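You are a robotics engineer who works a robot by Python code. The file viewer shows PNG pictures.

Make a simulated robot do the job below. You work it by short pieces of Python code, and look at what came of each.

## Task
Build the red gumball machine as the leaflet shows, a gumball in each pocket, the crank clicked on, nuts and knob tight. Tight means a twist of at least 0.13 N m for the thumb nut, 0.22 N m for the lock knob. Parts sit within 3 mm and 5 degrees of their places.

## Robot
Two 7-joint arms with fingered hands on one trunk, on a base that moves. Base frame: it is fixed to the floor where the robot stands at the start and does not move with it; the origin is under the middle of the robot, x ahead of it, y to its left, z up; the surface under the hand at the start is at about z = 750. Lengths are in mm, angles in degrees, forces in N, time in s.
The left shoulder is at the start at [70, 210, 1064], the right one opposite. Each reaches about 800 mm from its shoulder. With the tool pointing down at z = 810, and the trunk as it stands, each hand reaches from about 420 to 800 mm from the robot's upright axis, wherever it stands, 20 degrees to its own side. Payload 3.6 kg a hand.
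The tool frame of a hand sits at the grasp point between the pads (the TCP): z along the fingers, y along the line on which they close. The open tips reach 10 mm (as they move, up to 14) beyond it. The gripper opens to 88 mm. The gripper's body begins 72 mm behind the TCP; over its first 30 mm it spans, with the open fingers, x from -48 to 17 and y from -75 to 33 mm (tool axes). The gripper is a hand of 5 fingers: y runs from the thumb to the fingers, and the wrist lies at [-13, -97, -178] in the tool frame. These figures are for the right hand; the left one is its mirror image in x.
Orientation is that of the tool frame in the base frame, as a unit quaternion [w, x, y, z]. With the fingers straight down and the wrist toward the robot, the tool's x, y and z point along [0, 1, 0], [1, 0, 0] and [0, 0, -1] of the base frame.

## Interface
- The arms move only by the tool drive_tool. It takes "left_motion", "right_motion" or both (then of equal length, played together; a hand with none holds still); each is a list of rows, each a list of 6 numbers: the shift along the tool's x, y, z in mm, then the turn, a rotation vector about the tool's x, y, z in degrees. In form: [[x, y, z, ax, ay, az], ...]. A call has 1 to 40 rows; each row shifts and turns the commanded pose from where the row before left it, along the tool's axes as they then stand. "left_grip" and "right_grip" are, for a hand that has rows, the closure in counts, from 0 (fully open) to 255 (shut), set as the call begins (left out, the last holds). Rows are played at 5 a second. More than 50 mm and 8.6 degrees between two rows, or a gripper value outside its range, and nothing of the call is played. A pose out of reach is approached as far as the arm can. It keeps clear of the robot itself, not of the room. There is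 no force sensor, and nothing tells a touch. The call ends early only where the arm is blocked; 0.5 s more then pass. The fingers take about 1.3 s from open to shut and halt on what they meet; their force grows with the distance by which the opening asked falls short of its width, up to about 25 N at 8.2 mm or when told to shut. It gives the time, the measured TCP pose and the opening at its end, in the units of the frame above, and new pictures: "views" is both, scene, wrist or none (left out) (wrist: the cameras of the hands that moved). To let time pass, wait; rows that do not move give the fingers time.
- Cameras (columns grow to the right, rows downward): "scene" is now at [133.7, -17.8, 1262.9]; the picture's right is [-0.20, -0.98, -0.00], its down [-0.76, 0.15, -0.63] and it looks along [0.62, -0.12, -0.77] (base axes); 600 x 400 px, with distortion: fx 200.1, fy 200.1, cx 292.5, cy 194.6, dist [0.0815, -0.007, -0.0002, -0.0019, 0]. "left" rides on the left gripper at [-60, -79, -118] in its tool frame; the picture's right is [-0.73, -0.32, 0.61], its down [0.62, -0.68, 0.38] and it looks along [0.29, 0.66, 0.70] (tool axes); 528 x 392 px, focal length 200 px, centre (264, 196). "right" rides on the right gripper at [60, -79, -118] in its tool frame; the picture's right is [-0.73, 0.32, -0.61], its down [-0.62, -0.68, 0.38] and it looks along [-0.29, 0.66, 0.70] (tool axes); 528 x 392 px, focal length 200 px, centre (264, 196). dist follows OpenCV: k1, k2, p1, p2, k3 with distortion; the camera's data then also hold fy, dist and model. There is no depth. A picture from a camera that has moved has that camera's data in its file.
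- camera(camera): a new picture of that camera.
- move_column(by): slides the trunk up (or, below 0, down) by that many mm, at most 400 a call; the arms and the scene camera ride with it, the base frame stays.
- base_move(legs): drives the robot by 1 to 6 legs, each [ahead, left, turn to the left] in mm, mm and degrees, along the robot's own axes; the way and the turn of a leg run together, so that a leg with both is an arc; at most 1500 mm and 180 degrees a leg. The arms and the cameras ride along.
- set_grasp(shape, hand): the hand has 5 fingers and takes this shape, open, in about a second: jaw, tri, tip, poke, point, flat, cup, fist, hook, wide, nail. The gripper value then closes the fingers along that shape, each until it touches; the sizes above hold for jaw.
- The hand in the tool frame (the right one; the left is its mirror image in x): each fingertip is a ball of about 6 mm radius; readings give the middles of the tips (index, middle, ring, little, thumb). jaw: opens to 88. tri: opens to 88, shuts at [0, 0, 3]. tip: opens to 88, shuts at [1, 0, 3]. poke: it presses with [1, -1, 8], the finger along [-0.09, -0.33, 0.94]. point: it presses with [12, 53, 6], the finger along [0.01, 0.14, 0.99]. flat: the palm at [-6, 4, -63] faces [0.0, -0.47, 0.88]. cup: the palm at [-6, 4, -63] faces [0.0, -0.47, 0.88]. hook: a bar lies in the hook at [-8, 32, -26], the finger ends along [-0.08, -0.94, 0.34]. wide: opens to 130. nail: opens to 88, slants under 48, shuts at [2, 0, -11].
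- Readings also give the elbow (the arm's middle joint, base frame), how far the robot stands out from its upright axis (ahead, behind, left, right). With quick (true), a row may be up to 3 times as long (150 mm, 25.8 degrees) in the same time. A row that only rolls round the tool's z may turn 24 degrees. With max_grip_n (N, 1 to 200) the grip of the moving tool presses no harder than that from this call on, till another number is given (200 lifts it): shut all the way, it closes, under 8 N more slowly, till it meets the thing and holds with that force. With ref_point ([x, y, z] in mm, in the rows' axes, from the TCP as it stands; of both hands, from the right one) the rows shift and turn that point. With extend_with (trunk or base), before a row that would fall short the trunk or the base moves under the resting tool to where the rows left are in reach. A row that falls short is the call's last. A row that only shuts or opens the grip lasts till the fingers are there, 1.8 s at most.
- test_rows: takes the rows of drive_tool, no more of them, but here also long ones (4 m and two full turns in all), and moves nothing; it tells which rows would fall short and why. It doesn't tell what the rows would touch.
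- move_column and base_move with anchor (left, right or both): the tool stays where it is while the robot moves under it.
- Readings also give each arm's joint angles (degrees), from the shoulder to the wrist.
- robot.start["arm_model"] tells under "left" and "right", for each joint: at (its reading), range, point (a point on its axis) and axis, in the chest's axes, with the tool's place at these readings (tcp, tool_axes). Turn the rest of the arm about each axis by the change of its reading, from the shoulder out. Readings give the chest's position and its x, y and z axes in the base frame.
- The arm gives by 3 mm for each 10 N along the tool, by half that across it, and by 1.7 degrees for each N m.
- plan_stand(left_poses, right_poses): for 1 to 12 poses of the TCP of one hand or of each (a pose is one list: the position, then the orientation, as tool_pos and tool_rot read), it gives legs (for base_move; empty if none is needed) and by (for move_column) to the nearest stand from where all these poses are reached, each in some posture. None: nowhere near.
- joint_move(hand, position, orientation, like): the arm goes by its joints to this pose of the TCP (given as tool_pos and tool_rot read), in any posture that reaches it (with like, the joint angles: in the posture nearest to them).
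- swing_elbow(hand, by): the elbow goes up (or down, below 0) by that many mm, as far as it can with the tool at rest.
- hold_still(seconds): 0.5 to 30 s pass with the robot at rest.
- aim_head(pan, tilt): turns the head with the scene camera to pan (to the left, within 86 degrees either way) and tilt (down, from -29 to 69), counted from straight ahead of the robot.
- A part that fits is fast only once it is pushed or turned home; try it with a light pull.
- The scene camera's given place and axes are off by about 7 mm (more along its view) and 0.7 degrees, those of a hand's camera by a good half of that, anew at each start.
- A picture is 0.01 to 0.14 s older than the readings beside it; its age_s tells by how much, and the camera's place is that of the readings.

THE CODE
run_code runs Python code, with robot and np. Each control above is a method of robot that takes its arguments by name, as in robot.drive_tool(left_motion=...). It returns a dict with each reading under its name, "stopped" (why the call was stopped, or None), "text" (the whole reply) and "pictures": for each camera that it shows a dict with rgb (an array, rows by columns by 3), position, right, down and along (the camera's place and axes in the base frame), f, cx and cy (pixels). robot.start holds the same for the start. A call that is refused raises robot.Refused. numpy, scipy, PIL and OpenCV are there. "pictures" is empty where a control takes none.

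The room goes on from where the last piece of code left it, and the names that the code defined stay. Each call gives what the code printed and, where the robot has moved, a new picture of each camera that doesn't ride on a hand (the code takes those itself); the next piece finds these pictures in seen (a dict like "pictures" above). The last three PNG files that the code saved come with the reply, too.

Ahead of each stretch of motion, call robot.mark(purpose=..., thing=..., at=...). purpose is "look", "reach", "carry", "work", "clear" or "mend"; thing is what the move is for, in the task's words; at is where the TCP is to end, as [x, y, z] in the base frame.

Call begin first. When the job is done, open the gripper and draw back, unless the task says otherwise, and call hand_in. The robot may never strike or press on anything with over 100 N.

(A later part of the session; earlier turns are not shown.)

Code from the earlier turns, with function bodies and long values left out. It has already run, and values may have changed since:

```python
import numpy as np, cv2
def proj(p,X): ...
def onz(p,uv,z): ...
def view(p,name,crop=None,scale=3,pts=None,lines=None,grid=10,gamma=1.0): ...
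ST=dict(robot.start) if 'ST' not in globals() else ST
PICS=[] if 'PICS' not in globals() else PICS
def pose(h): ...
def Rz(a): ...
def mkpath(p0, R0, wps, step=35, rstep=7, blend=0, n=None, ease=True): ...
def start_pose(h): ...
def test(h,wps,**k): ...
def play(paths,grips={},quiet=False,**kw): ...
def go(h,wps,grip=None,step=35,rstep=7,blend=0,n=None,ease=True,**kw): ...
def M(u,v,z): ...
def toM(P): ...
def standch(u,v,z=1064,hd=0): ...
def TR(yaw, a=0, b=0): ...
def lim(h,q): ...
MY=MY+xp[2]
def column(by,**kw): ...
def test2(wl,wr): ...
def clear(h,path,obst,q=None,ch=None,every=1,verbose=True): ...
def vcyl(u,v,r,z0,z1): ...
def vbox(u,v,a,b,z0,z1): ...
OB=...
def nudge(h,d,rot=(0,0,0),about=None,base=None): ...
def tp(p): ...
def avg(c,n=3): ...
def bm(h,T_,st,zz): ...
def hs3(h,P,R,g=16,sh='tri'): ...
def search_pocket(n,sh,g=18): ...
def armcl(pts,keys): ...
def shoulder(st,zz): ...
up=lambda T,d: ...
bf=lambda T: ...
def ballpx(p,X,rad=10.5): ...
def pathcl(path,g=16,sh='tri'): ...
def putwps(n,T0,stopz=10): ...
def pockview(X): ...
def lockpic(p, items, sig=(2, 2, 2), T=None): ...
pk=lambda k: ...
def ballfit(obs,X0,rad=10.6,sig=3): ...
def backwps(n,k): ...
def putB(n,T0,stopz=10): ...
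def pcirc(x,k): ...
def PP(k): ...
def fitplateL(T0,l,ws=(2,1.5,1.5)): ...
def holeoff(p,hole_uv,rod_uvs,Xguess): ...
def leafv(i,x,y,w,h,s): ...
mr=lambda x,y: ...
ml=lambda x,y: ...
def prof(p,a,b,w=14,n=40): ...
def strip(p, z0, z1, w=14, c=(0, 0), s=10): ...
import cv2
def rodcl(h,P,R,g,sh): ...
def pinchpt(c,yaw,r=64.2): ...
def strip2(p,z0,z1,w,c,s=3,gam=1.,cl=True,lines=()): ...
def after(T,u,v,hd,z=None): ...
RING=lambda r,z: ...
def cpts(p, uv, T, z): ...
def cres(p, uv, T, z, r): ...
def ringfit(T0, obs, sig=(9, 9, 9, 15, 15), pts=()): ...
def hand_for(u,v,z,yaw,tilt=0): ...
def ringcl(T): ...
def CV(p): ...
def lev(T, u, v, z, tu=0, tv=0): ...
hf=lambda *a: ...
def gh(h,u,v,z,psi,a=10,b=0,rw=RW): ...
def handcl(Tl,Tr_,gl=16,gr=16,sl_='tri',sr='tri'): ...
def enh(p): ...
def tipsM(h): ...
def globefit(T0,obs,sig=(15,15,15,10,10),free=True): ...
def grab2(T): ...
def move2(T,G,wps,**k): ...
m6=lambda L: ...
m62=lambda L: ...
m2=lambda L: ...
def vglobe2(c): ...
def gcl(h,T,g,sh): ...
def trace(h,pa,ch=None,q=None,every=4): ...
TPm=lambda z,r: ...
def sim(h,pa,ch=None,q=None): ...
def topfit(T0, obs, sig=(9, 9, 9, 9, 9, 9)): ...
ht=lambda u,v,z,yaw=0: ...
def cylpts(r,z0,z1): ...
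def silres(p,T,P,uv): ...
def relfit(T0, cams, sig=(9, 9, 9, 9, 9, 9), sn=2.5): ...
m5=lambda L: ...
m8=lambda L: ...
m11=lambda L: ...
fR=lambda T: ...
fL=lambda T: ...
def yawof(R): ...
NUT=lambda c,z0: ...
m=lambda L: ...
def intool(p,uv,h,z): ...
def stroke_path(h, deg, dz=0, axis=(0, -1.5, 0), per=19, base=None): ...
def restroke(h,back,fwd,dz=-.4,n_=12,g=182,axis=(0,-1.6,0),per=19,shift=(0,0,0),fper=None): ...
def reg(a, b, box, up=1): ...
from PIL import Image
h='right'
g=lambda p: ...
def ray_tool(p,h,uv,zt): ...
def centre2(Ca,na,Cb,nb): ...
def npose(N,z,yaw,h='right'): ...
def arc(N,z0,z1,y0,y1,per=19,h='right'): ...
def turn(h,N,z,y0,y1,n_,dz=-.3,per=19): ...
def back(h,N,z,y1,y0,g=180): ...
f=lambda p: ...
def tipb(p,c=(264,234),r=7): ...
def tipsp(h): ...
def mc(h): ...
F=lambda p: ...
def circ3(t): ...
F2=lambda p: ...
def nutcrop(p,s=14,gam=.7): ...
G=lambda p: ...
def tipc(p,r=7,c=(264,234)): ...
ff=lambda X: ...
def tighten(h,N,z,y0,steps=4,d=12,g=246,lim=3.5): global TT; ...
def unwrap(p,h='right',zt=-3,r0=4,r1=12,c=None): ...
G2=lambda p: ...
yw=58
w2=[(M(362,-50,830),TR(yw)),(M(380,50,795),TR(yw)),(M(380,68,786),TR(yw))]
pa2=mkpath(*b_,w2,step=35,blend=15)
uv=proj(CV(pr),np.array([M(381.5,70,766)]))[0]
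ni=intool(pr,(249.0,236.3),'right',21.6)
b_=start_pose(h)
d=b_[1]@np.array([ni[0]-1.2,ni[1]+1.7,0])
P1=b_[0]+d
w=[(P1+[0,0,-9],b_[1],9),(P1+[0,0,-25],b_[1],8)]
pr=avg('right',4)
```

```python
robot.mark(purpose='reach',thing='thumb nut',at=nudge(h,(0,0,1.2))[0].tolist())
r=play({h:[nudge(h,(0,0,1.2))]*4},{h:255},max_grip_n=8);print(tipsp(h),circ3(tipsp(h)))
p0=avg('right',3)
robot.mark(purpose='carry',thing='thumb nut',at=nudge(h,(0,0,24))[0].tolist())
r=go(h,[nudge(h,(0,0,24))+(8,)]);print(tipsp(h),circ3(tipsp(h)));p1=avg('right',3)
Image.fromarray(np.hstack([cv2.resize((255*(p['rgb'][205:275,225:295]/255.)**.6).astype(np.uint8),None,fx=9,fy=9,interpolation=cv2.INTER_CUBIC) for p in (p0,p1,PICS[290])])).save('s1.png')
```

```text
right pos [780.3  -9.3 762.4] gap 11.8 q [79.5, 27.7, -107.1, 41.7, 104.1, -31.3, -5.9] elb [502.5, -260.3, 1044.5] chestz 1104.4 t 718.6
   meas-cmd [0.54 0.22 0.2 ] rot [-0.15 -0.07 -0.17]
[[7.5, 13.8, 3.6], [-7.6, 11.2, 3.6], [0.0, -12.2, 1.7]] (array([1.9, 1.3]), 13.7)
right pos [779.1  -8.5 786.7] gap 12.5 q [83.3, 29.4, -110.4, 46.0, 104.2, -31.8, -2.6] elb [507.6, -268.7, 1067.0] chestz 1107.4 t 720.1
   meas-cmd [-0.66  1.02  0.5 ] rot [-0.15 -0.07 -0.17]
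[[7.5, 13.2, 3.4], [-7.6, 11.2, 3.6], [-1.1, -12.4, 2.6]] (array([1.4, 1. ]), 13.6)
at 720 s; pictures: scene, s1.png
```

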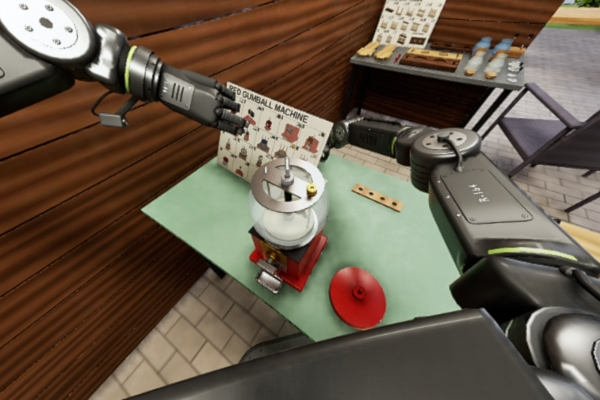

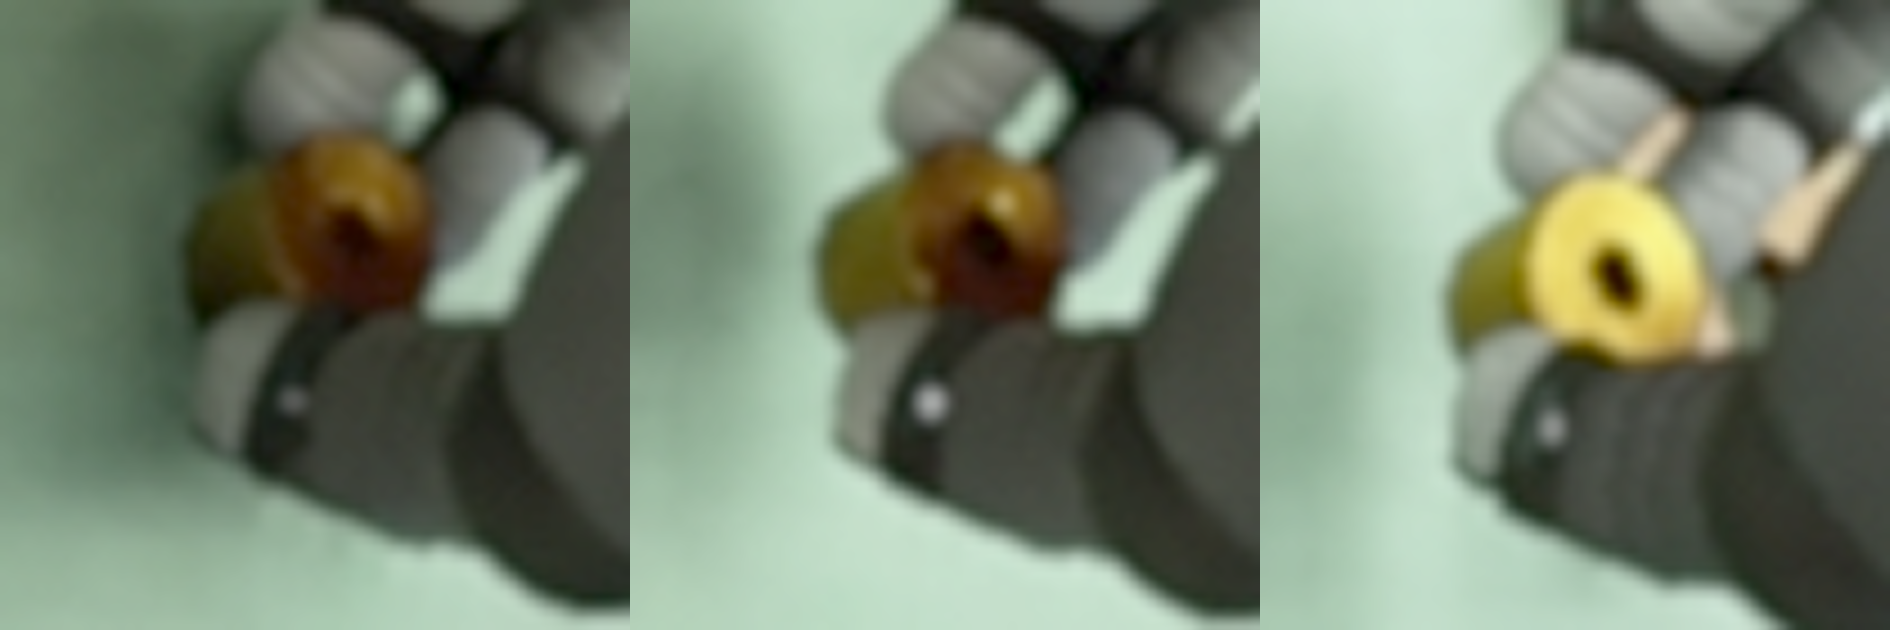

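```python
b_=start_pose(h)
Tout=(M(250,-135,945),TR(48))
w3=[(M(378,40,798),TR(58)),(M(355,-55,835),TR(56)),Tout]
pa3=mkpath(*b_,w3,step=38,blend=15);print(sim(h,pa3)[:3]);q3=clear(h,pa3,{k:OB[k] for k in('leaf','gus','globe','top','stub')})
for y in (15,25,35,45): print(y,rodcl(h,M(0,47,1066),TR(y),13,'tri'),rodcl(h,M(0,47,1066),TR(y),20,'tri')['rod'],handcl(start_pose('left'),(M(0,47,1066),TR(y)),14,13),handcl(start_pose('left'),(M(0,47,1125),TR(y)),14,13))
ch=standch(-317,-202,1290,41);T2=(Tout[0]+[0,0,1290-ST['chest position'][2]],Tout[1])
for y in (25,32):
    w4=[(M(60,10,1132),TR(y+5)),(M(0,47,1122),TR(y)),(M(0,47,1085),TR(y))]
    pa4=mkpath(*T2,w4,step=38,blend=15);print(y,sim(h,pa4,ch,q3)[:3]);q4=clear(h,pa4,{k:OB[k] for k in('leaf','rod','globe','top','nutR')},q=q3,ch=ch)
    print(min(handcl(start_pose('left'),T_,14,13) for T_ in pa4))
```

```text
(21, np.float64(0.2), 12)
right rows 10 ikerr 0.2 {'leaf': (31, 0, 'fore'), 'gus': (59, 0, 'hand12'), 'globe': (116, 8, 'hand12'), 'top': (122, 9, 'hand12'), 'stub': (235, 9, 'upper')} q [ 123   82 -122  123   71  -57   40]
15 {'rod': (12.1, 15), 'L': (3.6, 0), 'R': (77.0, 15)} (12.1, 15) 25.7 32.4
25 {'rod': (16.4, 15), 'L': (3.3, 0), 'R': (79.4, 15)} (16.4, 15) 22.3 29.8
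35 {'rod': (20.6, 19), 'L': (3.1, 0), 'R': (75.0, 18)} (21.0, 19) 19.7 27.0
45 {'rod': (14.4, 19), 'L': (3.0, 0), 'R': (70.6, 18)} (14.6, 19) 17.9 24.1
25 (3, np.float64(0.3), 13)
right rows 11 ikerr 0.3 {'leaf': (141, 2, 'hand0'), 'rod': (9, 7, 'hand3'), 'globe': (45, 10, 'hand3'), 'top': (25, 10, 'hand3'), 'nutR': (69, 6, 'hand3')} q [ 119   11 -121  128   69  -78  135]
23.6
32 (3, np.float64(0.3), 11)
right rows 11 ikerr 0.3 {'leaf': (141, 2, 'hand0'), 'rod': (9, 7, 'hand3'), 'globe': (45, 10, 'hand3'), 'top': (25, 10, 'hand3'), 'nutR': (68, 7, 'hand3')} q [ 117   15 -119  130   64  -78  128]
21.3
at 720 s; pictures: none, as the robot has not moved
```

```python
for zt in (1200,1250,1290,1340):
  ch=standch(-317,-202,zt,41)
  for y in (20,32):
    Tout=(M(230,-135,1125-(zt-ST['chest position'][2])),TR(48))
    T2=(M(230,-135,1125),TR(48))
    w4=[(M(70,35,1122),TR(y+5)),(M(15,52,1105),TR(y)),(M(0,47,1085),TR(y)),(M(0,47,1066),TR(y))]
    pa4=mkpath(*T2,w4,step=38,blend=15);s=sim(h,pa4,ch,q3);print(zt,y,s[:3],s[3][-1].round(),[round(lim(h,q).min()) for q in s[3]],min(rodcl(h,P,R,13,'tri')['rod'][0] for P,R in pa4),min(handcl(start_pose('left'),T_,14,13) for T_ in pa4))
  print('   L',[(y,bm('left',(M(0,47,1060),TR(y,0)),(-317,-202,41),zt)) for y in(45,30,0,-45,-90)])
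```

```text
1200 20 (3, np.float64(0.3), 13) [ 132.   12. -117.  126.   85.  -77.  130.] [11, 9, 8, 5, 3, 3, 3, 3, 3, 4, 4] 14.1 23.9
1200 32 (3, np.float64(0.3), 13) [ 126.   19. -113.  130.   77.  -77.  120.] [11, 10, 10, 9, 8, 6, 5, 3, 3, 3, 4] 19.8 20.4
   L [(45, ' 16'), (30, ' 16'), (0, ' 16'), (-45, ' 22'), (-90, ' 16')]
1250 20 (3, np.float64(0.3), 13) [ 124.   10. -120.  127.   77.  -78.  136.] [16, 14, 12, 8, 5, 3, 3, 3, 3, 3, 3] 14.1 23.9
1250 32 (3, np.float64(0.3), 11) [ 119.   16. -117.  130.   68.  -78.  126.] [17, 14, 12, 11, 10, 8, 5, 3, 3, 3, 3] 19.8 20.4
   L [(45, ' 16'), (30, ' 16'), (0, ' 16'), (-45, ' 22'), (-90, ' 22')]
1290 20 (3, np.float64(0.2), 13) [ 118.    8. -123.  126.   70.  -78.  141.] [16, 13, 11, 10, 6, 3, 3, 3, 3, 3, 3] 14.1 23.9
1290 32 (3, np.float64(0.2), 11) [ 114.   14. -121.  129.   61.  -78.  130.] [16, 13, 11, 10, 10, 8, 5, 3, 3, 3, 3] 19.8 20.4
   L [(45, ' 16'), (30, ' 16'), (0, ' 17'), (-45, ' 22'), (-90, ' 22')]
1340 20 (3, np.float64(0.3), 13) [ 111.    5. -128.  124.   63.  -78.  145.] [16, 13, 11, 10, 7, 3, 4, 3, 3, 3, 3] 14.1 23.9
1340 32 (3, np.float64(0.2), 13) [ 107.   12. -125.  127.   53.  -78.  134.] [16, 14, 12, 11, 11, 9, 5, 3, 3, 3, 3] 19.8 20.4
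   L [(45, ' 10'), (30, ' 16'), (0, ' 19'), (-45, ' 22'), (-90, ' 22')]
at 720 s; pictures: none, as the robot has not moved
```

```python
ZT=1280;Tout=(M(235,-130,1125-(ZT-ST['chest position'][2])),TR(48))
w3=[(M(378,40,798),TR(58)),(M(355,-55,835),TR(56)),Tout]
pa3=mkpath(*b_,w3,step=38,blend=15);print(sim(h,pa3)[:3]);q3=clear(h,pa3,{k:OB[k] for k in('leaf','gus','globe','top','stub')})
robot.mark(purpose='carry',thing='thumb nut',at=M(0,47,1085).tolist())
r=play({h:pa3});print(tipsp(h))
if not r['stopped']:
    r=column(ZT-ST['chest position'][2],anchor='left')
    print(toM(pose('left')[0]),toM(ST['left_elbow']),toM(pose('right')[0]),toM(ST['right_elbow']),yawof(pose('right')[1]))
    y=27;w4=[(M(70,35,1122),TR(y+5)),(M(12,51,1102),TR(y)),(M(0,47,1084),TR(y))]
    print(test(h,w4+[(M(0,47,1064),TR(y))]))
    pl=avg('left',4);Image.fromarray(np.hstack([strip(pl,1035,1115,w=22,c=(-1,47),s=10),strip(pl,1035,1115,w=22,c=(-1,-2),s=10),strip(pl,1035,1115,w=22,c=(-2,-51),s=10)])).save('s1.png')
```

```text
(19, np.float64(0.2), 11)
right rows 11 ikerr 0.2 {'leaf': (30, 0, 'fore'), 'gus': (58, 0, 'hand12'), 'globe': (105, 9, 'hand12'), 'top': (109, 10, 'hand12'), 'stub': (237, 10, 'upper')} q [ 123   81 -121  125   71  -59   43]
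right pos [ 594.8 -181.4  951.2] gap 11.7 q [119.9, 82.0, -117.4, 126.2, 70.3, -60.0, 42.7] elb [411.2, -521.7, 1130.3] chestz 1107.9 t 722.8
   meas-cmd [-1.35 -0.72 -1.2 ] rot [0.26 0.   0.19]
[[7.5, 13.2, 3.4], [-6.7, 10.8, 2.7], [-0.7, -12.5, 3.0]]
chest [40.1, -151.4, 1276.6] None
[  29.45  126.31 1111.  ] [-370.17  307.79 1258.8 ] [ 233.63 -131.6  1123.  ] [ 116.09 -503.33 1302.5 ] 48.18484215299132
every row is in reach
right fingertips at the last pose, as now bent (base frame): [[409.0, 49.0, 1060.0], [412.0, 33.0, 1060.0], [402.0, 17.0, 1118.0], [403.0, 7.0, 1122.0], [387.0, 34.0, 1060.0]]
left right of the strip = [-0.89 -0.45  0.  ] x=0 at px 220
left right of the strip = [-0.93 -0.37  0.  ] x=0 at px 220
left right of the strip = [-0.95 -0.3   0.  ] x=0 at px 220
at 726 s; pictures: scene, s1.png
```

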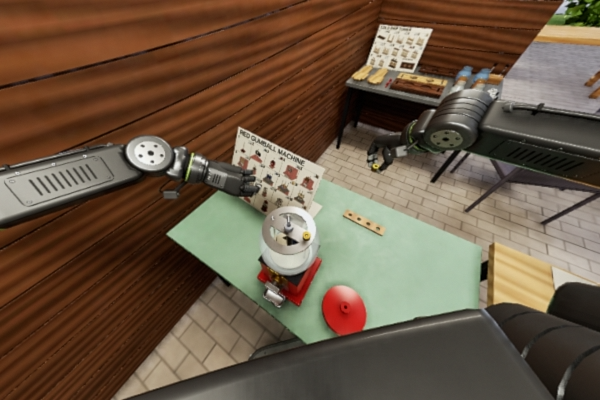

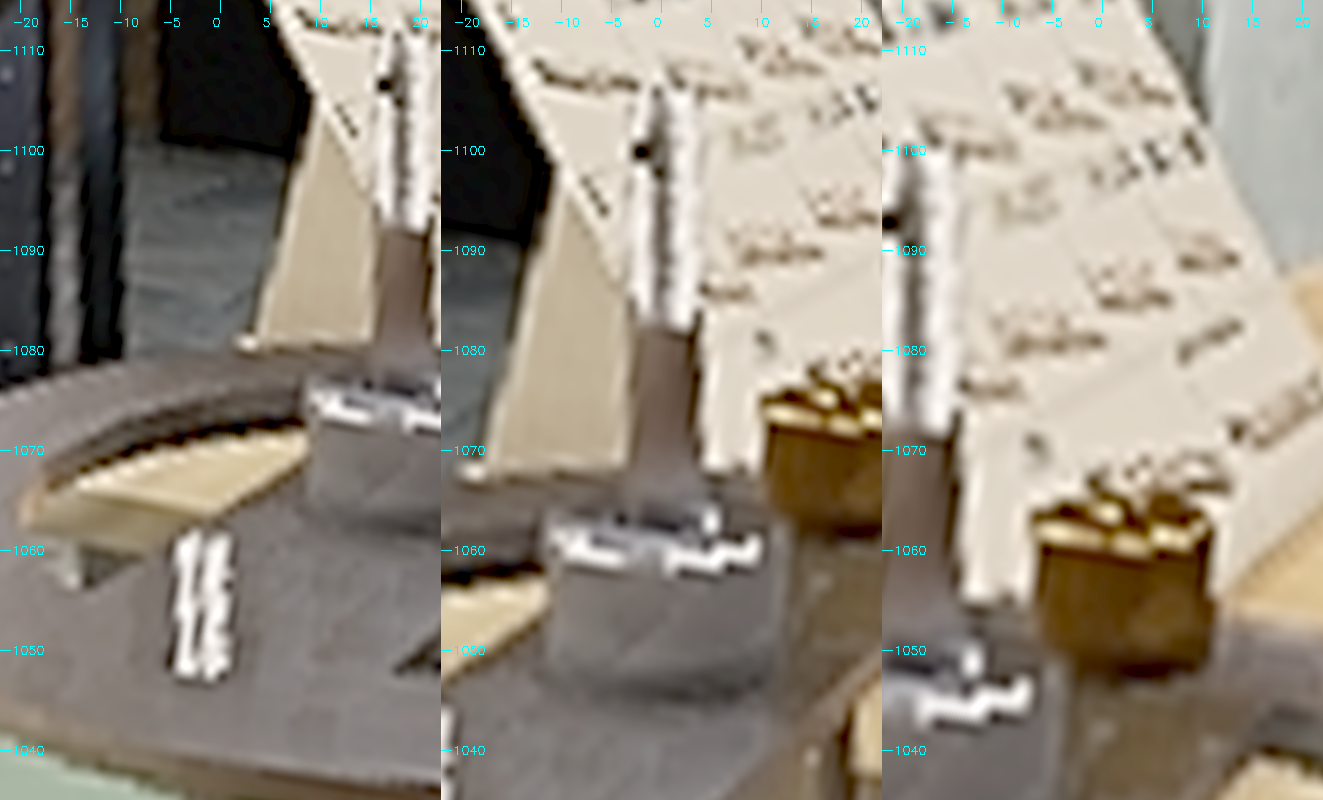

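```python
w4=[(M(70,35,1122),TR(y+5)),(M(12,51,1102),TR(y)),(M(0.5,47,1080),TR(y))]
robot.mark(purpose='carry',thing='thumb nut',at=M(0.5,47,1066).tolist())
r=go(h,w4,step=36,blend=15);print(toM(pose(h)[0]),mc(h),tipsp(h))
pl=avg('left',4);pr=avg('right',4)
Image.fromarray(np.hstack([strip(pl,1040,1100,w=22,c=(0.5,47),s=14),strip(pr,1040,1100,w=22,c=(0.5,47),s=14)])).save('s1.png')
view(pr,'s2.png',crop=(214,194,304,274),scale=11,gamma=.7)
```

```text
right pos [ 399.7   38.8 1079.4] gap 10.8 q [126.7, 8.3, -125.3, 128.7, 71.6, -69.9, 135.2] elb [436.2, -186.7, 1448.8] chestz 1278.6 t 729.3
   meas-cmd [ 1.31  2.19 -0.6 ] rot [ 0.02 -0.16  0.07]
[   1.38   49.39 1079.4 ] [ 0.9  2.4 -0.6] [[6.9, 13.0, 3.3], [-7.0, 10.9, 2.6], [-1.4, -11.7, 2.5]]
left right of the strip = [-0.89 -0.46  0.  ] x=0 at px 308
right right of the strip = [-0.17 -0.98  0.  ] x=0 at px 308
at 729 s; pictures: scene, s1.png, s2.png
```

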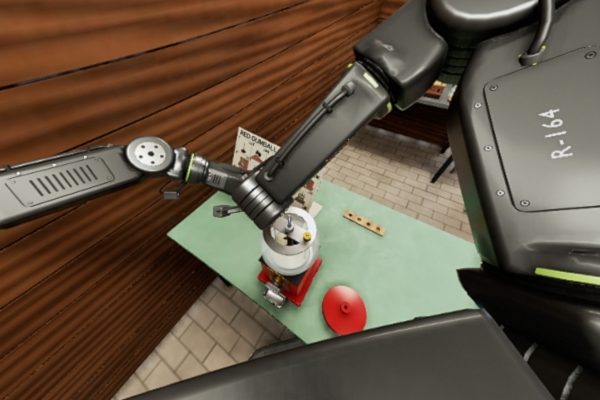

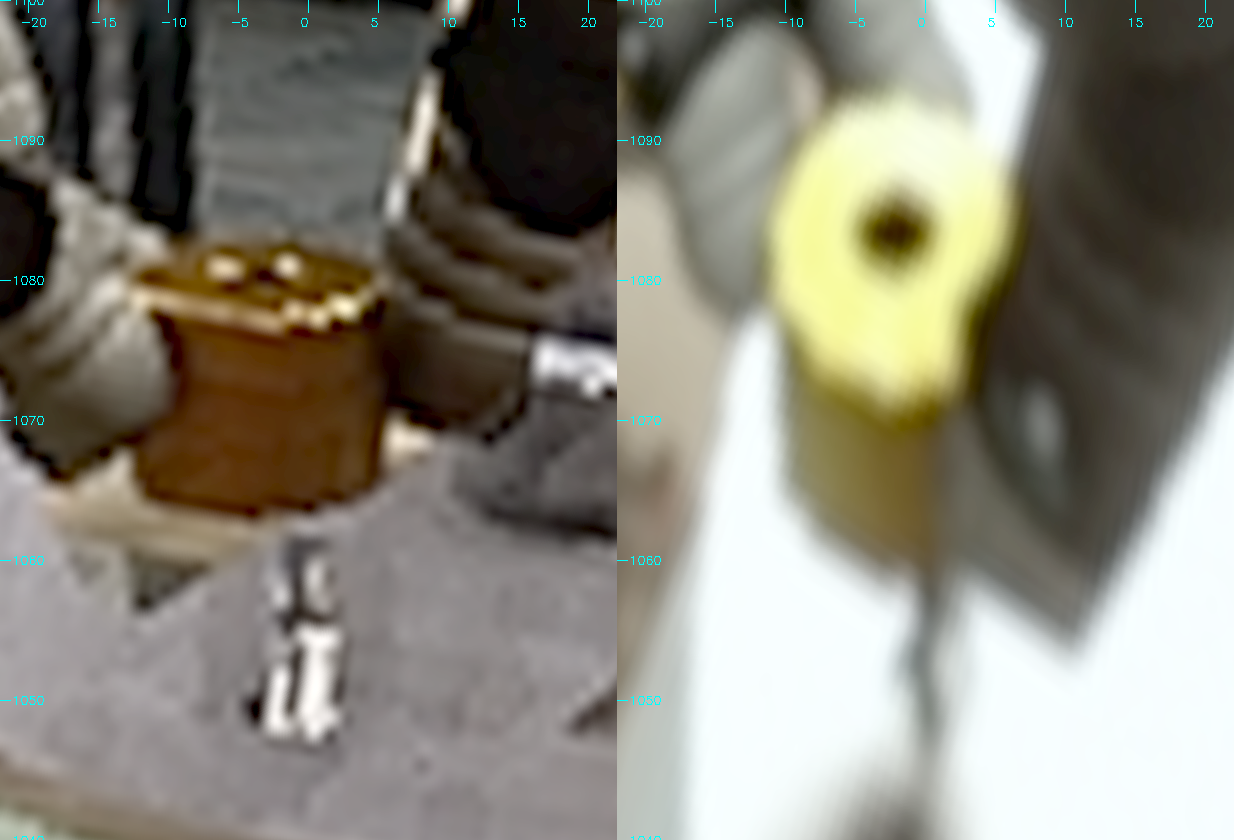

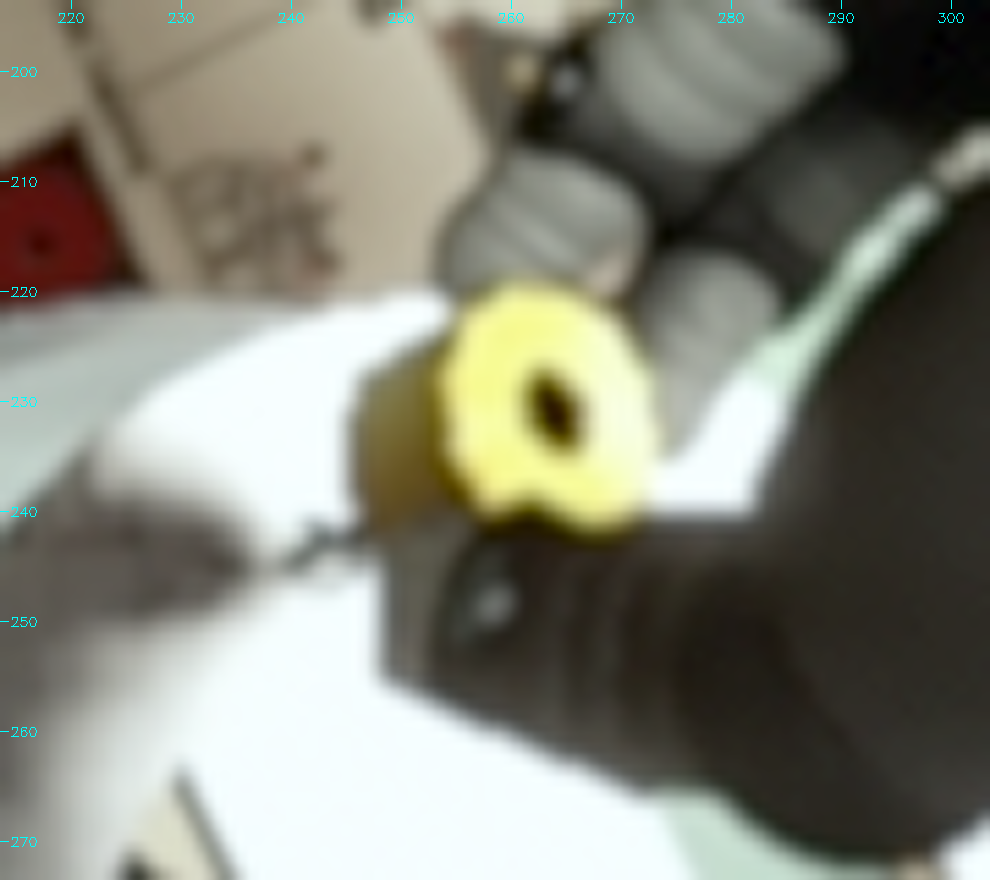

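```python
r=play({h:[nudge(h,(-2.5,-1.6,-1.5))]});print(toM(pose(h)[0]),mc(h))
pl=avg('left',4);pr=avg('right',4)
Image.fromarray(np.hstack([strip(pl,1040,1100,w=22,c=(0.5,47),s=14),strip(pr,1040,1100,w=22,c=(0.5,47),s=14)])).save('s1.png')
```

```text
right pos [ 397.8   37.  1076.3] gap 10.8 q [126.5, 8.0, -125.3, 129.0, 71.4, -70.1, 135.9] elb [433.8, -184.2, 1449.6] chestz 1278.6 t 730.0
   meas-cmd [ 2.16  1.5  -2.2 ] rot [-0.14 -0.18  0.07]
[  -0.16   47.27 1076.3 ] [ 1.8  1.9 -2.2]
left right of the strip = [-0.89 -0.46  0.  ] x=0 at px 308
right right of the strip = [-0.17 -0.99  0.  ] x=0 at px 308
at 730 s; pictures: scene, s1.png
```

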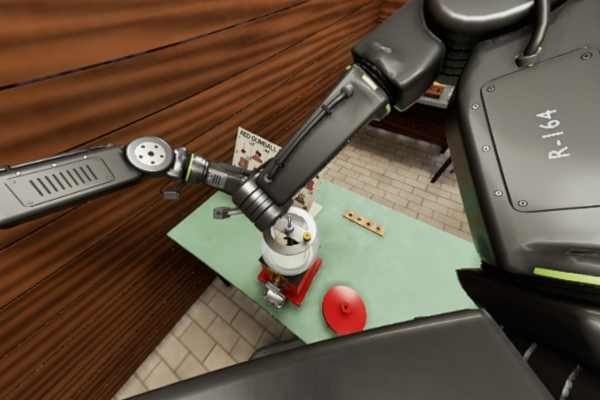

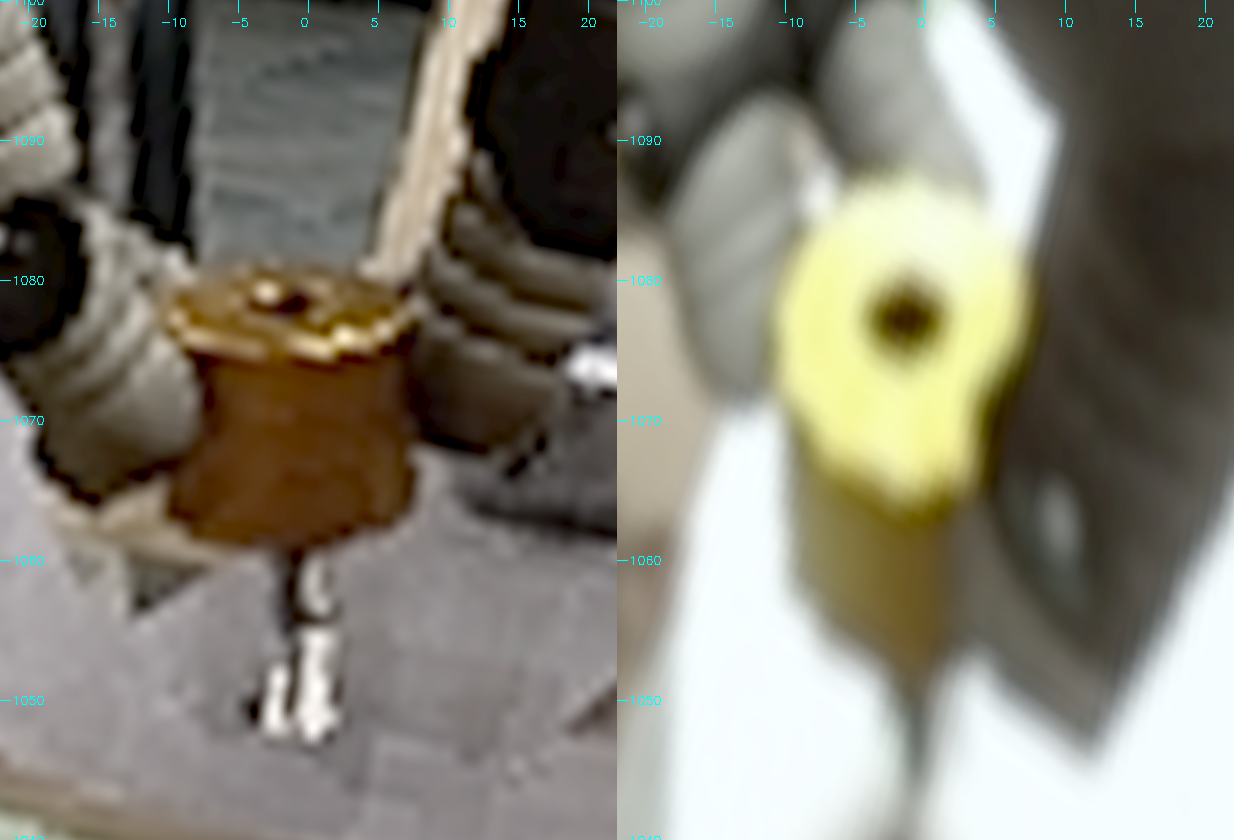

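```python
r=play({h:[nudge(h,(-.5,-.5,-k)) for k in (1,3,5,7.5,10)]});print(toM(pose(h)[0]),mc(h),tipsp(h))
pl=avg('left',4);pr=avg('right',4)
Image.fromarray(np.hstack([strip(pl,1035,1095,w=22,c=(0.5,47),s=14),strip(pr,1035,1095,w=22,c=(0.5,47),s=14)])).save('s1.png')
```

```text
right pos [ 396.5   35.9 1066.7] gap 10.5 q [125.1, 7.4, -126.1, 129.0, 69.6, -70.3, 137.4] elb [435.7, -178.2, 1439.9] chestz 1278.6 t 731.4
   meas-cmd [ 1.44  0.8  -1.8 ] rot [ 0.02 -0.16  0.07]
[  -1.23   45.95 1066.7 ] [ 1.3  1.1 -1.8] [[6.9, 13.0, 3.3], [-7.0, 10.9, 2.6], [-1.4, -11.7, 2.5]]
left right of the strip = [-0.89 -0.46  0.  ] x=0 at px 308
right right of the strip = [-0.17 -0.99  0.  ] x=0 at px 308
at 731 s; pictures: scene, s1.png
```

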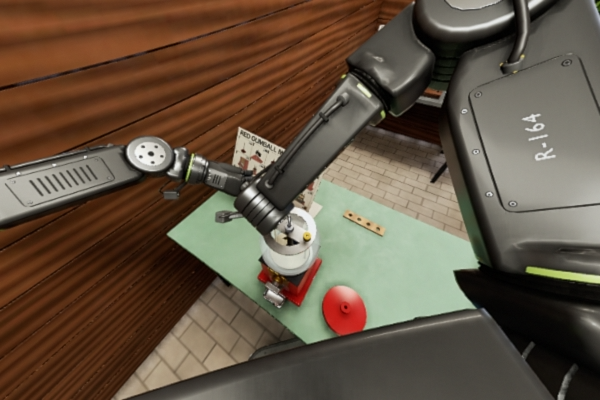

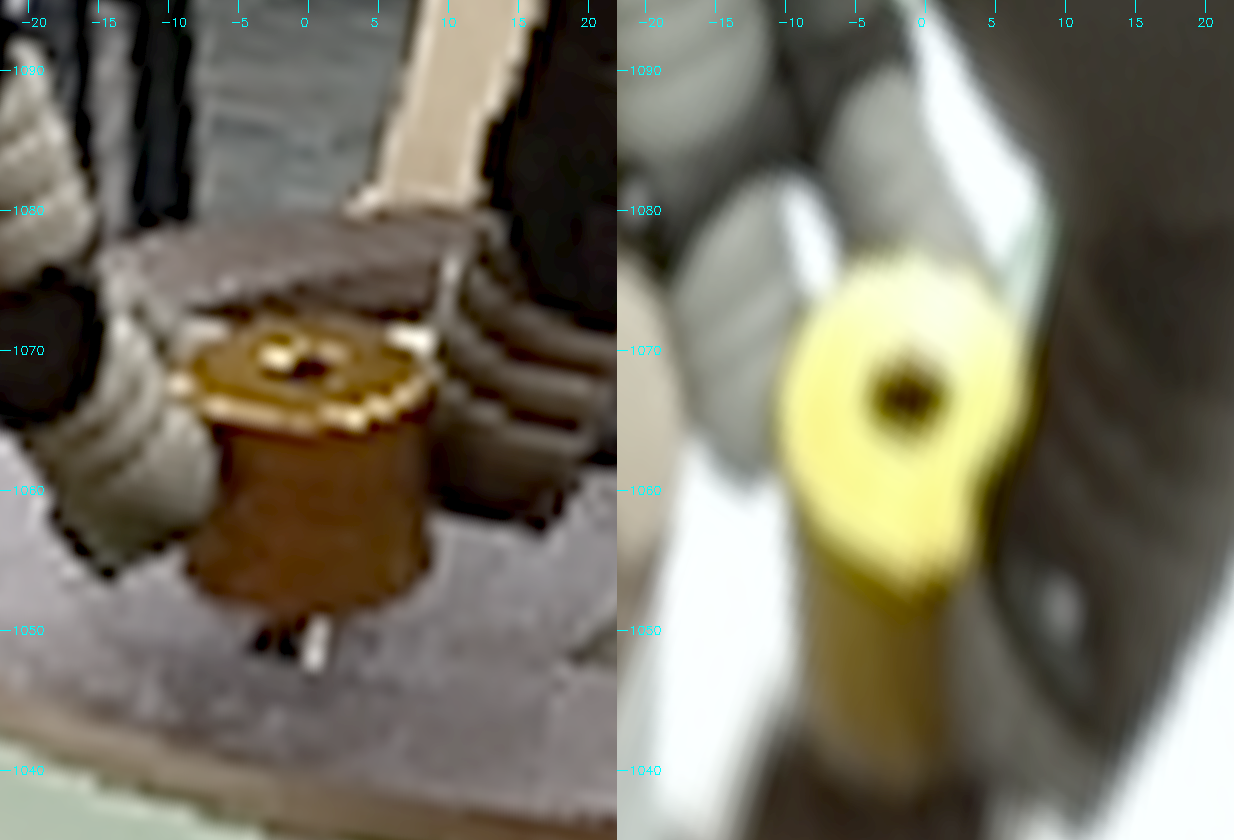

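```python
Ptop=nudge(h,(0,0,-2.5))
TRw=(M(20,-235,1110),TR(60))
wr=[(Ptop[0]+[0,0,22],Ptop[1],11),(M(40,45,1110),TR(30)),(M(90,-40,1130),TR(40)),TRw]
par=mkpath(*Ptop,wr,step=36,blend=12);print(len(par),sim('right',par)[:3],[rodcl('right',P,R,19,'tri')['rod'][0] for P,R in par])
clear('right',par[2:],{k:OB[k] for k in('leaf','rod','globe','top','nutR','stub')})
bl=start_pose('left')
wl=[(M(15,110,1115),TR(-30,22)),(M(2,55,1100),TR(35,0)),(M(-.5,46,1082),TR(38))]
pal=mkpath(*bl,wl,step=36,rstep=8,blend=10);s=sim('left',pal);print(len(pal),s[:3],s[3][-1].round(),[rodcl('left',P,R,20,'tri')['rod'][0] for P,R in pal])
clear('left',pal,{k:OB[k] for k in('leaf','rod','globe','top','wall')})
print([(y,rodcl('left',M(0,46,1060),TR(y),20,'tri')['rod'][0]) for y in (50,40,20,0,-30,-60,-90,-110,-130)])
pa_=[(M(0,46,1060),TR(y)) for y in range(38,-115,-10)];s2=sim('left',pa_,q=s[3][-1]);print(s2[:3]);print(s2[3][::3].round());clear('left',pa_,{k:OB[k] for k in('leaf','wall')},q=s[3][-1])
```

```text
14 (3, np.float64(99.5), 20) [15.7, 20.9, 25.3, 23.2, 26.0, 47.7, 78.3, 93.5, 102.7, 119.4, 139.7, 164.1, 188.7, 197.8]
right rows 12 ikerr 99.5 {'leaf': (180, 4, 'hand1'), 'rod': (10, 2, 'hand3'), 'globe': (52, 0, 'hand3'), 'top': (32, 0, 'hand3'), 'nutR': (58, 3, 'hand3'), 'stub': (260, 11, 'fore')} q [ 130  116 -117  141  101  -78    6]
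20 (3, np.float64(0.3), 35) [ 111.   14. -112.  126.   61.  -78.  116.] [87.8, 84.2, 80.9, 78.5, 76.9, 76.2, 75.2, 74.8, 74.9, 75.4, 76.6, 76.2, 74.8, 72.5, 63.5, 54.8, 46.3, 35.8, 27.3, 22.6]
left rows 20 ikerr 0.3 {'leaf': (238, 19, 'hand0'), 'rod': (20, 19, 'hand4'), 'globe': (42, 19, 'hand3'), 'top': (22, 19, 'hand3'), 'wall': (168, 1, 'fore')} q [ 111   14 -112  126   61  -78  116]
[(50, 10.3), (40, 16.8), (20, 29.3), (0, 31.3), (-30, 18.1), (-60, 6.2), (-90, 5.7), (-110, 3.7), (-130, 7.4)]
(3, np.float64(0.3), 37)
[[ 109.   13. -114.  126.   58.  -78.  118.]
 [ 111.   22. -118.  128.   51.  -55.   90.]
 [ 117.   24. -127.  123.   64.  -26.   53.]
 [ 109.   27. -119.  112.  115.  -30.  -26.]
 [  97.   25. -106.   99.  128.  -56.  -64.]
 [  93.   16. -102.   87.  131.  -77.  -91.]]
left rows 16 ikerr 0.3 {'leaf': (214, 9, 'hand2'), 'wall': (201, 10, 'fore')} q [  93   16 -102   87  131  -77  -91]
at 731 s; pictures: none, as the robot has not moved
```

```python
def rodcl(h,P,R,g,sh):
    c,r=hs3(h,P,R,g,sh);m=np.array([toM(x) for x in c]);out={}
    for k,(u,v,rr,zt) in dict(rod=(-1,-2,4,1105.7)).items():
        d=np.hypot(np.hypot(m[:,0]-u,m[:,1]-v),np.maximum(m[:,2]-zt,0))-r-rr;i=d.argmin();out[k]=(round(float(d[i]),1),int(i))
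    return out
OB['rod']=vcyl(-1,-2,4,750,1106)
TRw=(M(120,-215,1010),TR(60))
wr=[(Ptop[0]+[0,0,22],Ptop[1],11),(M(45,45,1108),TR(30)),(M(140,-50,1105),TR(42)),TRw]
par=[Ptop]*2+mkpath(*Ptop,wr,step=36,blend=14);s=sim('right',par);print(len(par),s[:3],s[3][-1].round(),[rodcl('right',P,R,19,'tri')['rod'][0] for P,R in par])
clear('right',par[4:],{k:OB[k] for k in('leaf','rod','globe','top','nutR','stub')})
PL=[bl]*5+pal;PR=par+[par[-1]]*(len(PL)-len(par));print(len(PL),[handcl(a,b,20,19) for a,b in zip(PL,PR)])
print(test2(wl+[(M(-.5,46,1060),TR(38))],wr))
```

```text
16 (3, np.float64(20.4), 18) [ 130.  116. -144.  141.   61.  -56.   14.] [16.1, 16.1, 17.5, 23.3, 25.1, 25.8, 33.7, 58.6, 91.2, 112.8, 119.3, 135.2, 158.9, 184.7, 204.0, 211.5]
right rows 12 ikerr 20.4 {'leaf': (132, 5, 'hand1'), 'rod': (16, 1, 'hand3'), 'globe': (52, 0, 'hand3'), 'top': (32, 0, 'hand3'), 'nutR': (61, 2, 'hand3'), 'stub': (259, 11, 'fore')} q [ 126  114 -142  141   61  -54   16]
25 [17.3, 17.3, 17.1, 18.6, 20.6, 36.0, 58.4, 79.9, 104.8, 130.9, 155.3, 181.3, 210.4, 235.1, 260.1, 269.8, 268.2, 255.8, 241.3, 228.2, 216.7, 206.9, 196.2, 187.2, 178.6]
left hand would fall short: row 2 (row 2: the arm would meet the other arm; short by 48.0 mm and 56.0 degrees; the last pose is in reach with the trunk moved by -200.0 mm; with extend_with the robot looks for a place from which the rows are in reach)
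right hand would fall short: row 2, 4 (row 2: the arm would meet the other arm; short by 39.0 mm and 2.0 degrees; the last pose is in reach with the trunk moved by 50.0 mm; with extend_with the robot looks for a place from which the rows are in reach)
left fingertips at the last pose, as now bent (base frame): [[414.0, 35.0, 1056.0], [407.0, 48.0, 1057.0], [382.0, 51.0, 1106.0], [377.0, 59.0, 1112.0], [384.0, 28.0, 1057.0]]
right fingertips at the last pose, as now bent (base frame): [[471.0, -228.0, 1007.0], [481.0, -239.0, 1007.0], [482.0, -258.0, 1066.0], [488.0, -266.0, 1070.0], [461.0, -252.0, 1007.0]]
at 731 s; pictures: scene
```

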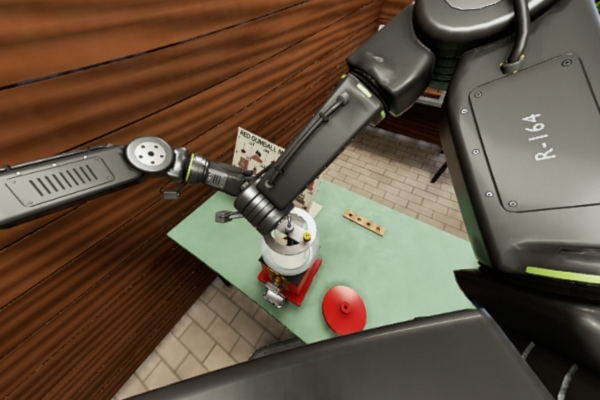

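```python
TRw=(M(205,-165,1060),TR(45))
wr=[(Ptop[0]+[0,0,22],Ptop[1],11),(M(45,45,1108),TR(30)),(M(150,-50,1100),TR(40)),TRw]
par=[Ptop]*2+mkpath(*Ptop,wr,step=36,blend=14);s=sim('right',par);print(len(par),s[:3],s[3][-1].round())
clear('right',par[4:],{k:OB[k] for k in('leaf','rod','globe','top','nutR','stub')})
PL=[bl]*5+pal;PR=par+[par[-1]]*(len(PL)-len(par));print(len(PL),[handcl(a,b,20,19) for a,b in zip(PL,PR)])
print(test2(PL,PR))
```

```text
15 (3, np.float64(0.2), 12) [ 135.   90. -144.  134.   56.  -57.   50.]
right rows 11 ikerr 0.2 {'leaf': (122, 6, 'hand1'), 'rod': (16, 1, 'hand3'), 'globe': (51, 0, 'hand3'), 'top': (31, 0, 'hand3'), 'nutR': (62, 3, 'hand3'), 'stub': (356, 10, 'fore')} q [ 135   90 -144  134   56  -57   50]
25 [17.3, 17.3, 17.1, 18.4, 20.1, 32.9, 52.8, 70.7, 91.5, 115.1, 141.1, 167.7, 195.2, 221.3, 228.7, 227.4, 225.4, 223.1, 212.9, 198.4, 184.7, 172.0, 158.9, 148.2, 141.9]
every row is in reach
left fingertips at the last pose, as now bent (base frame): [[414.0, 35.0, 1078.0], [407.0, 48.0, 1079.0], [382.0, 51.0, 1128.0], [377.0, 59.0, 1134.0], [384.0, 28.0, 1079.0]]
right fingertips at the last pose, as now bent (base frame): [[568.0, -196.0, 1057.0], [574.0, -208.0, 1058.0], [570.0, -228.0, 1116.0], [574.0, -237.0, 1120.0], [551.0, -216.0, 1057.0]]
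at 731 s; pictures: scene
```

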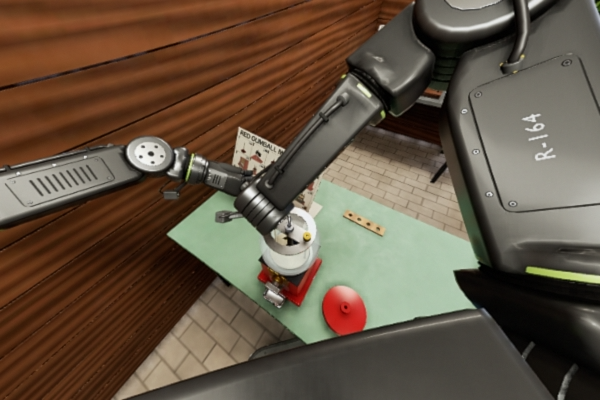

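```python
robot.mark(purpose='carry',thing='thumb nut',at=Ptop[0].tolist())
r=play({'right':[Ptop]});pl0=avg('left',3)
robot.mark(purpose='clear',thing='thumb nut',at=TRw[0].tolist())
r=play({'right':[Ptop]*2},{'right':178});pl1=avg('left',3)
Image.fromarray(np.hstack([strip(p,1035,1085,w=22,c=(0.5,47),s=14) for p in (pl0,pl1)])).save('s1.png')
```

```text
right pos [ 397.7   35.  1064.3] gap 10.8 q [124.7, 7.2, -126.4, 129.0, 69.1, -70.3, 137.7] elb [441.9, -174.3, 1437.8] chestz 1278.6 t 732.4
   meas-cmd [ 2.64 -0.1  -1.7 ] rot [ 0.02 -0.16  0.07]
right pos [ 397.3   35.5 1064.4] gap 25.4 q [124.7, 7.2, -126.4, 129.0, 69.2, -70.3, 137.7] elb [441.9, -174.3, 1437.8] chestz 1278.6 t 734.0
   meas-cmd [ 2.24  0.4  -1.6 ] rot [ 0.02 -0.16  0.07]
left right of the strip = [-0.89 -0.46  0.  ] x=0 at px 308
left right of the strip = [-0.89 -0.46  0.  ] x=0 at px 308
at 734 s; pictures: scene, s1.png
```

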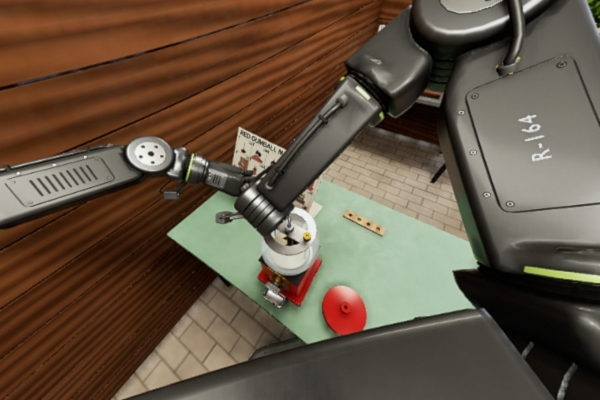

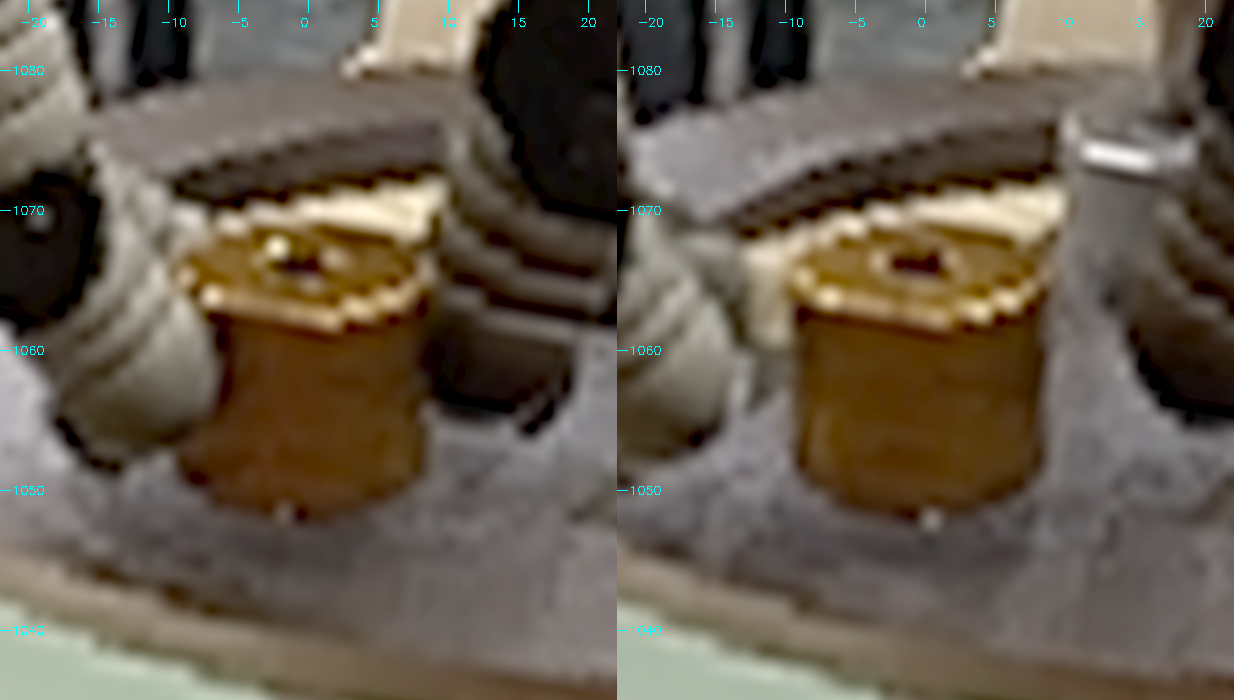

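```python
robot.mark(purpose='reach',thing='thumb nut',at=M(-.5,46,1060).tolist())
r=play({'left':PL[2:],'right':PR[2:]},{'left':172,'right':178})
h='left';print(toM(pose(h)[0]),mc(h),tipsp(h),toM(ST['left_elbow']))
pl=avg('left',4);pr=avg('right',3)
uv=proj(CV(pl),np.array([M(.5,47,1066)]))[0];print(uv)
view(pl,'s1.png',crop=(int(uv[0])-45,int(uv[1])-40,int(uv[0])+45,int(uv[1])+40),scale=11,gamma=.7)
view(pr,'s2.png',scale=2.5)
```

```text
left pos [ 396.9   34.8 1082.8] gap 26.6 q [115.5, 12.8, -114.6, 127.2, 63.0, -74.6, 118.1] elb [211.9, 243.0, 1400.2] chestz 1277.7 t 739.9
   meas-cmd [-0.33 -1.01  0.8 ] rot [0.   0.   0.13]
right pos [ 561.1 -208.5 1059.8] gap 25.4 q [112.9, 89.4, -121.6, 134.7, 55.4, -58.0, 51.6] elb [386.9, -545.8, 1276.5] chestz 1277.7 t 739.9
   meas-cmd [ 0.9   1.03 -0.2 ] rot [-0.36 -0.2  -0.15]
[  -0.63   44.95 1082.8 ] [-0.1 -1.1  0.8] [[-8.4, 19.8, 3.6], [6.5, 20.5, 2.9], [-0.5, -21.3, 2.4]] [-220.92  215.37 1400.2 ]
[272.75 238.53]
at 740 s; pictures: scene, s1.png, s2.png
```

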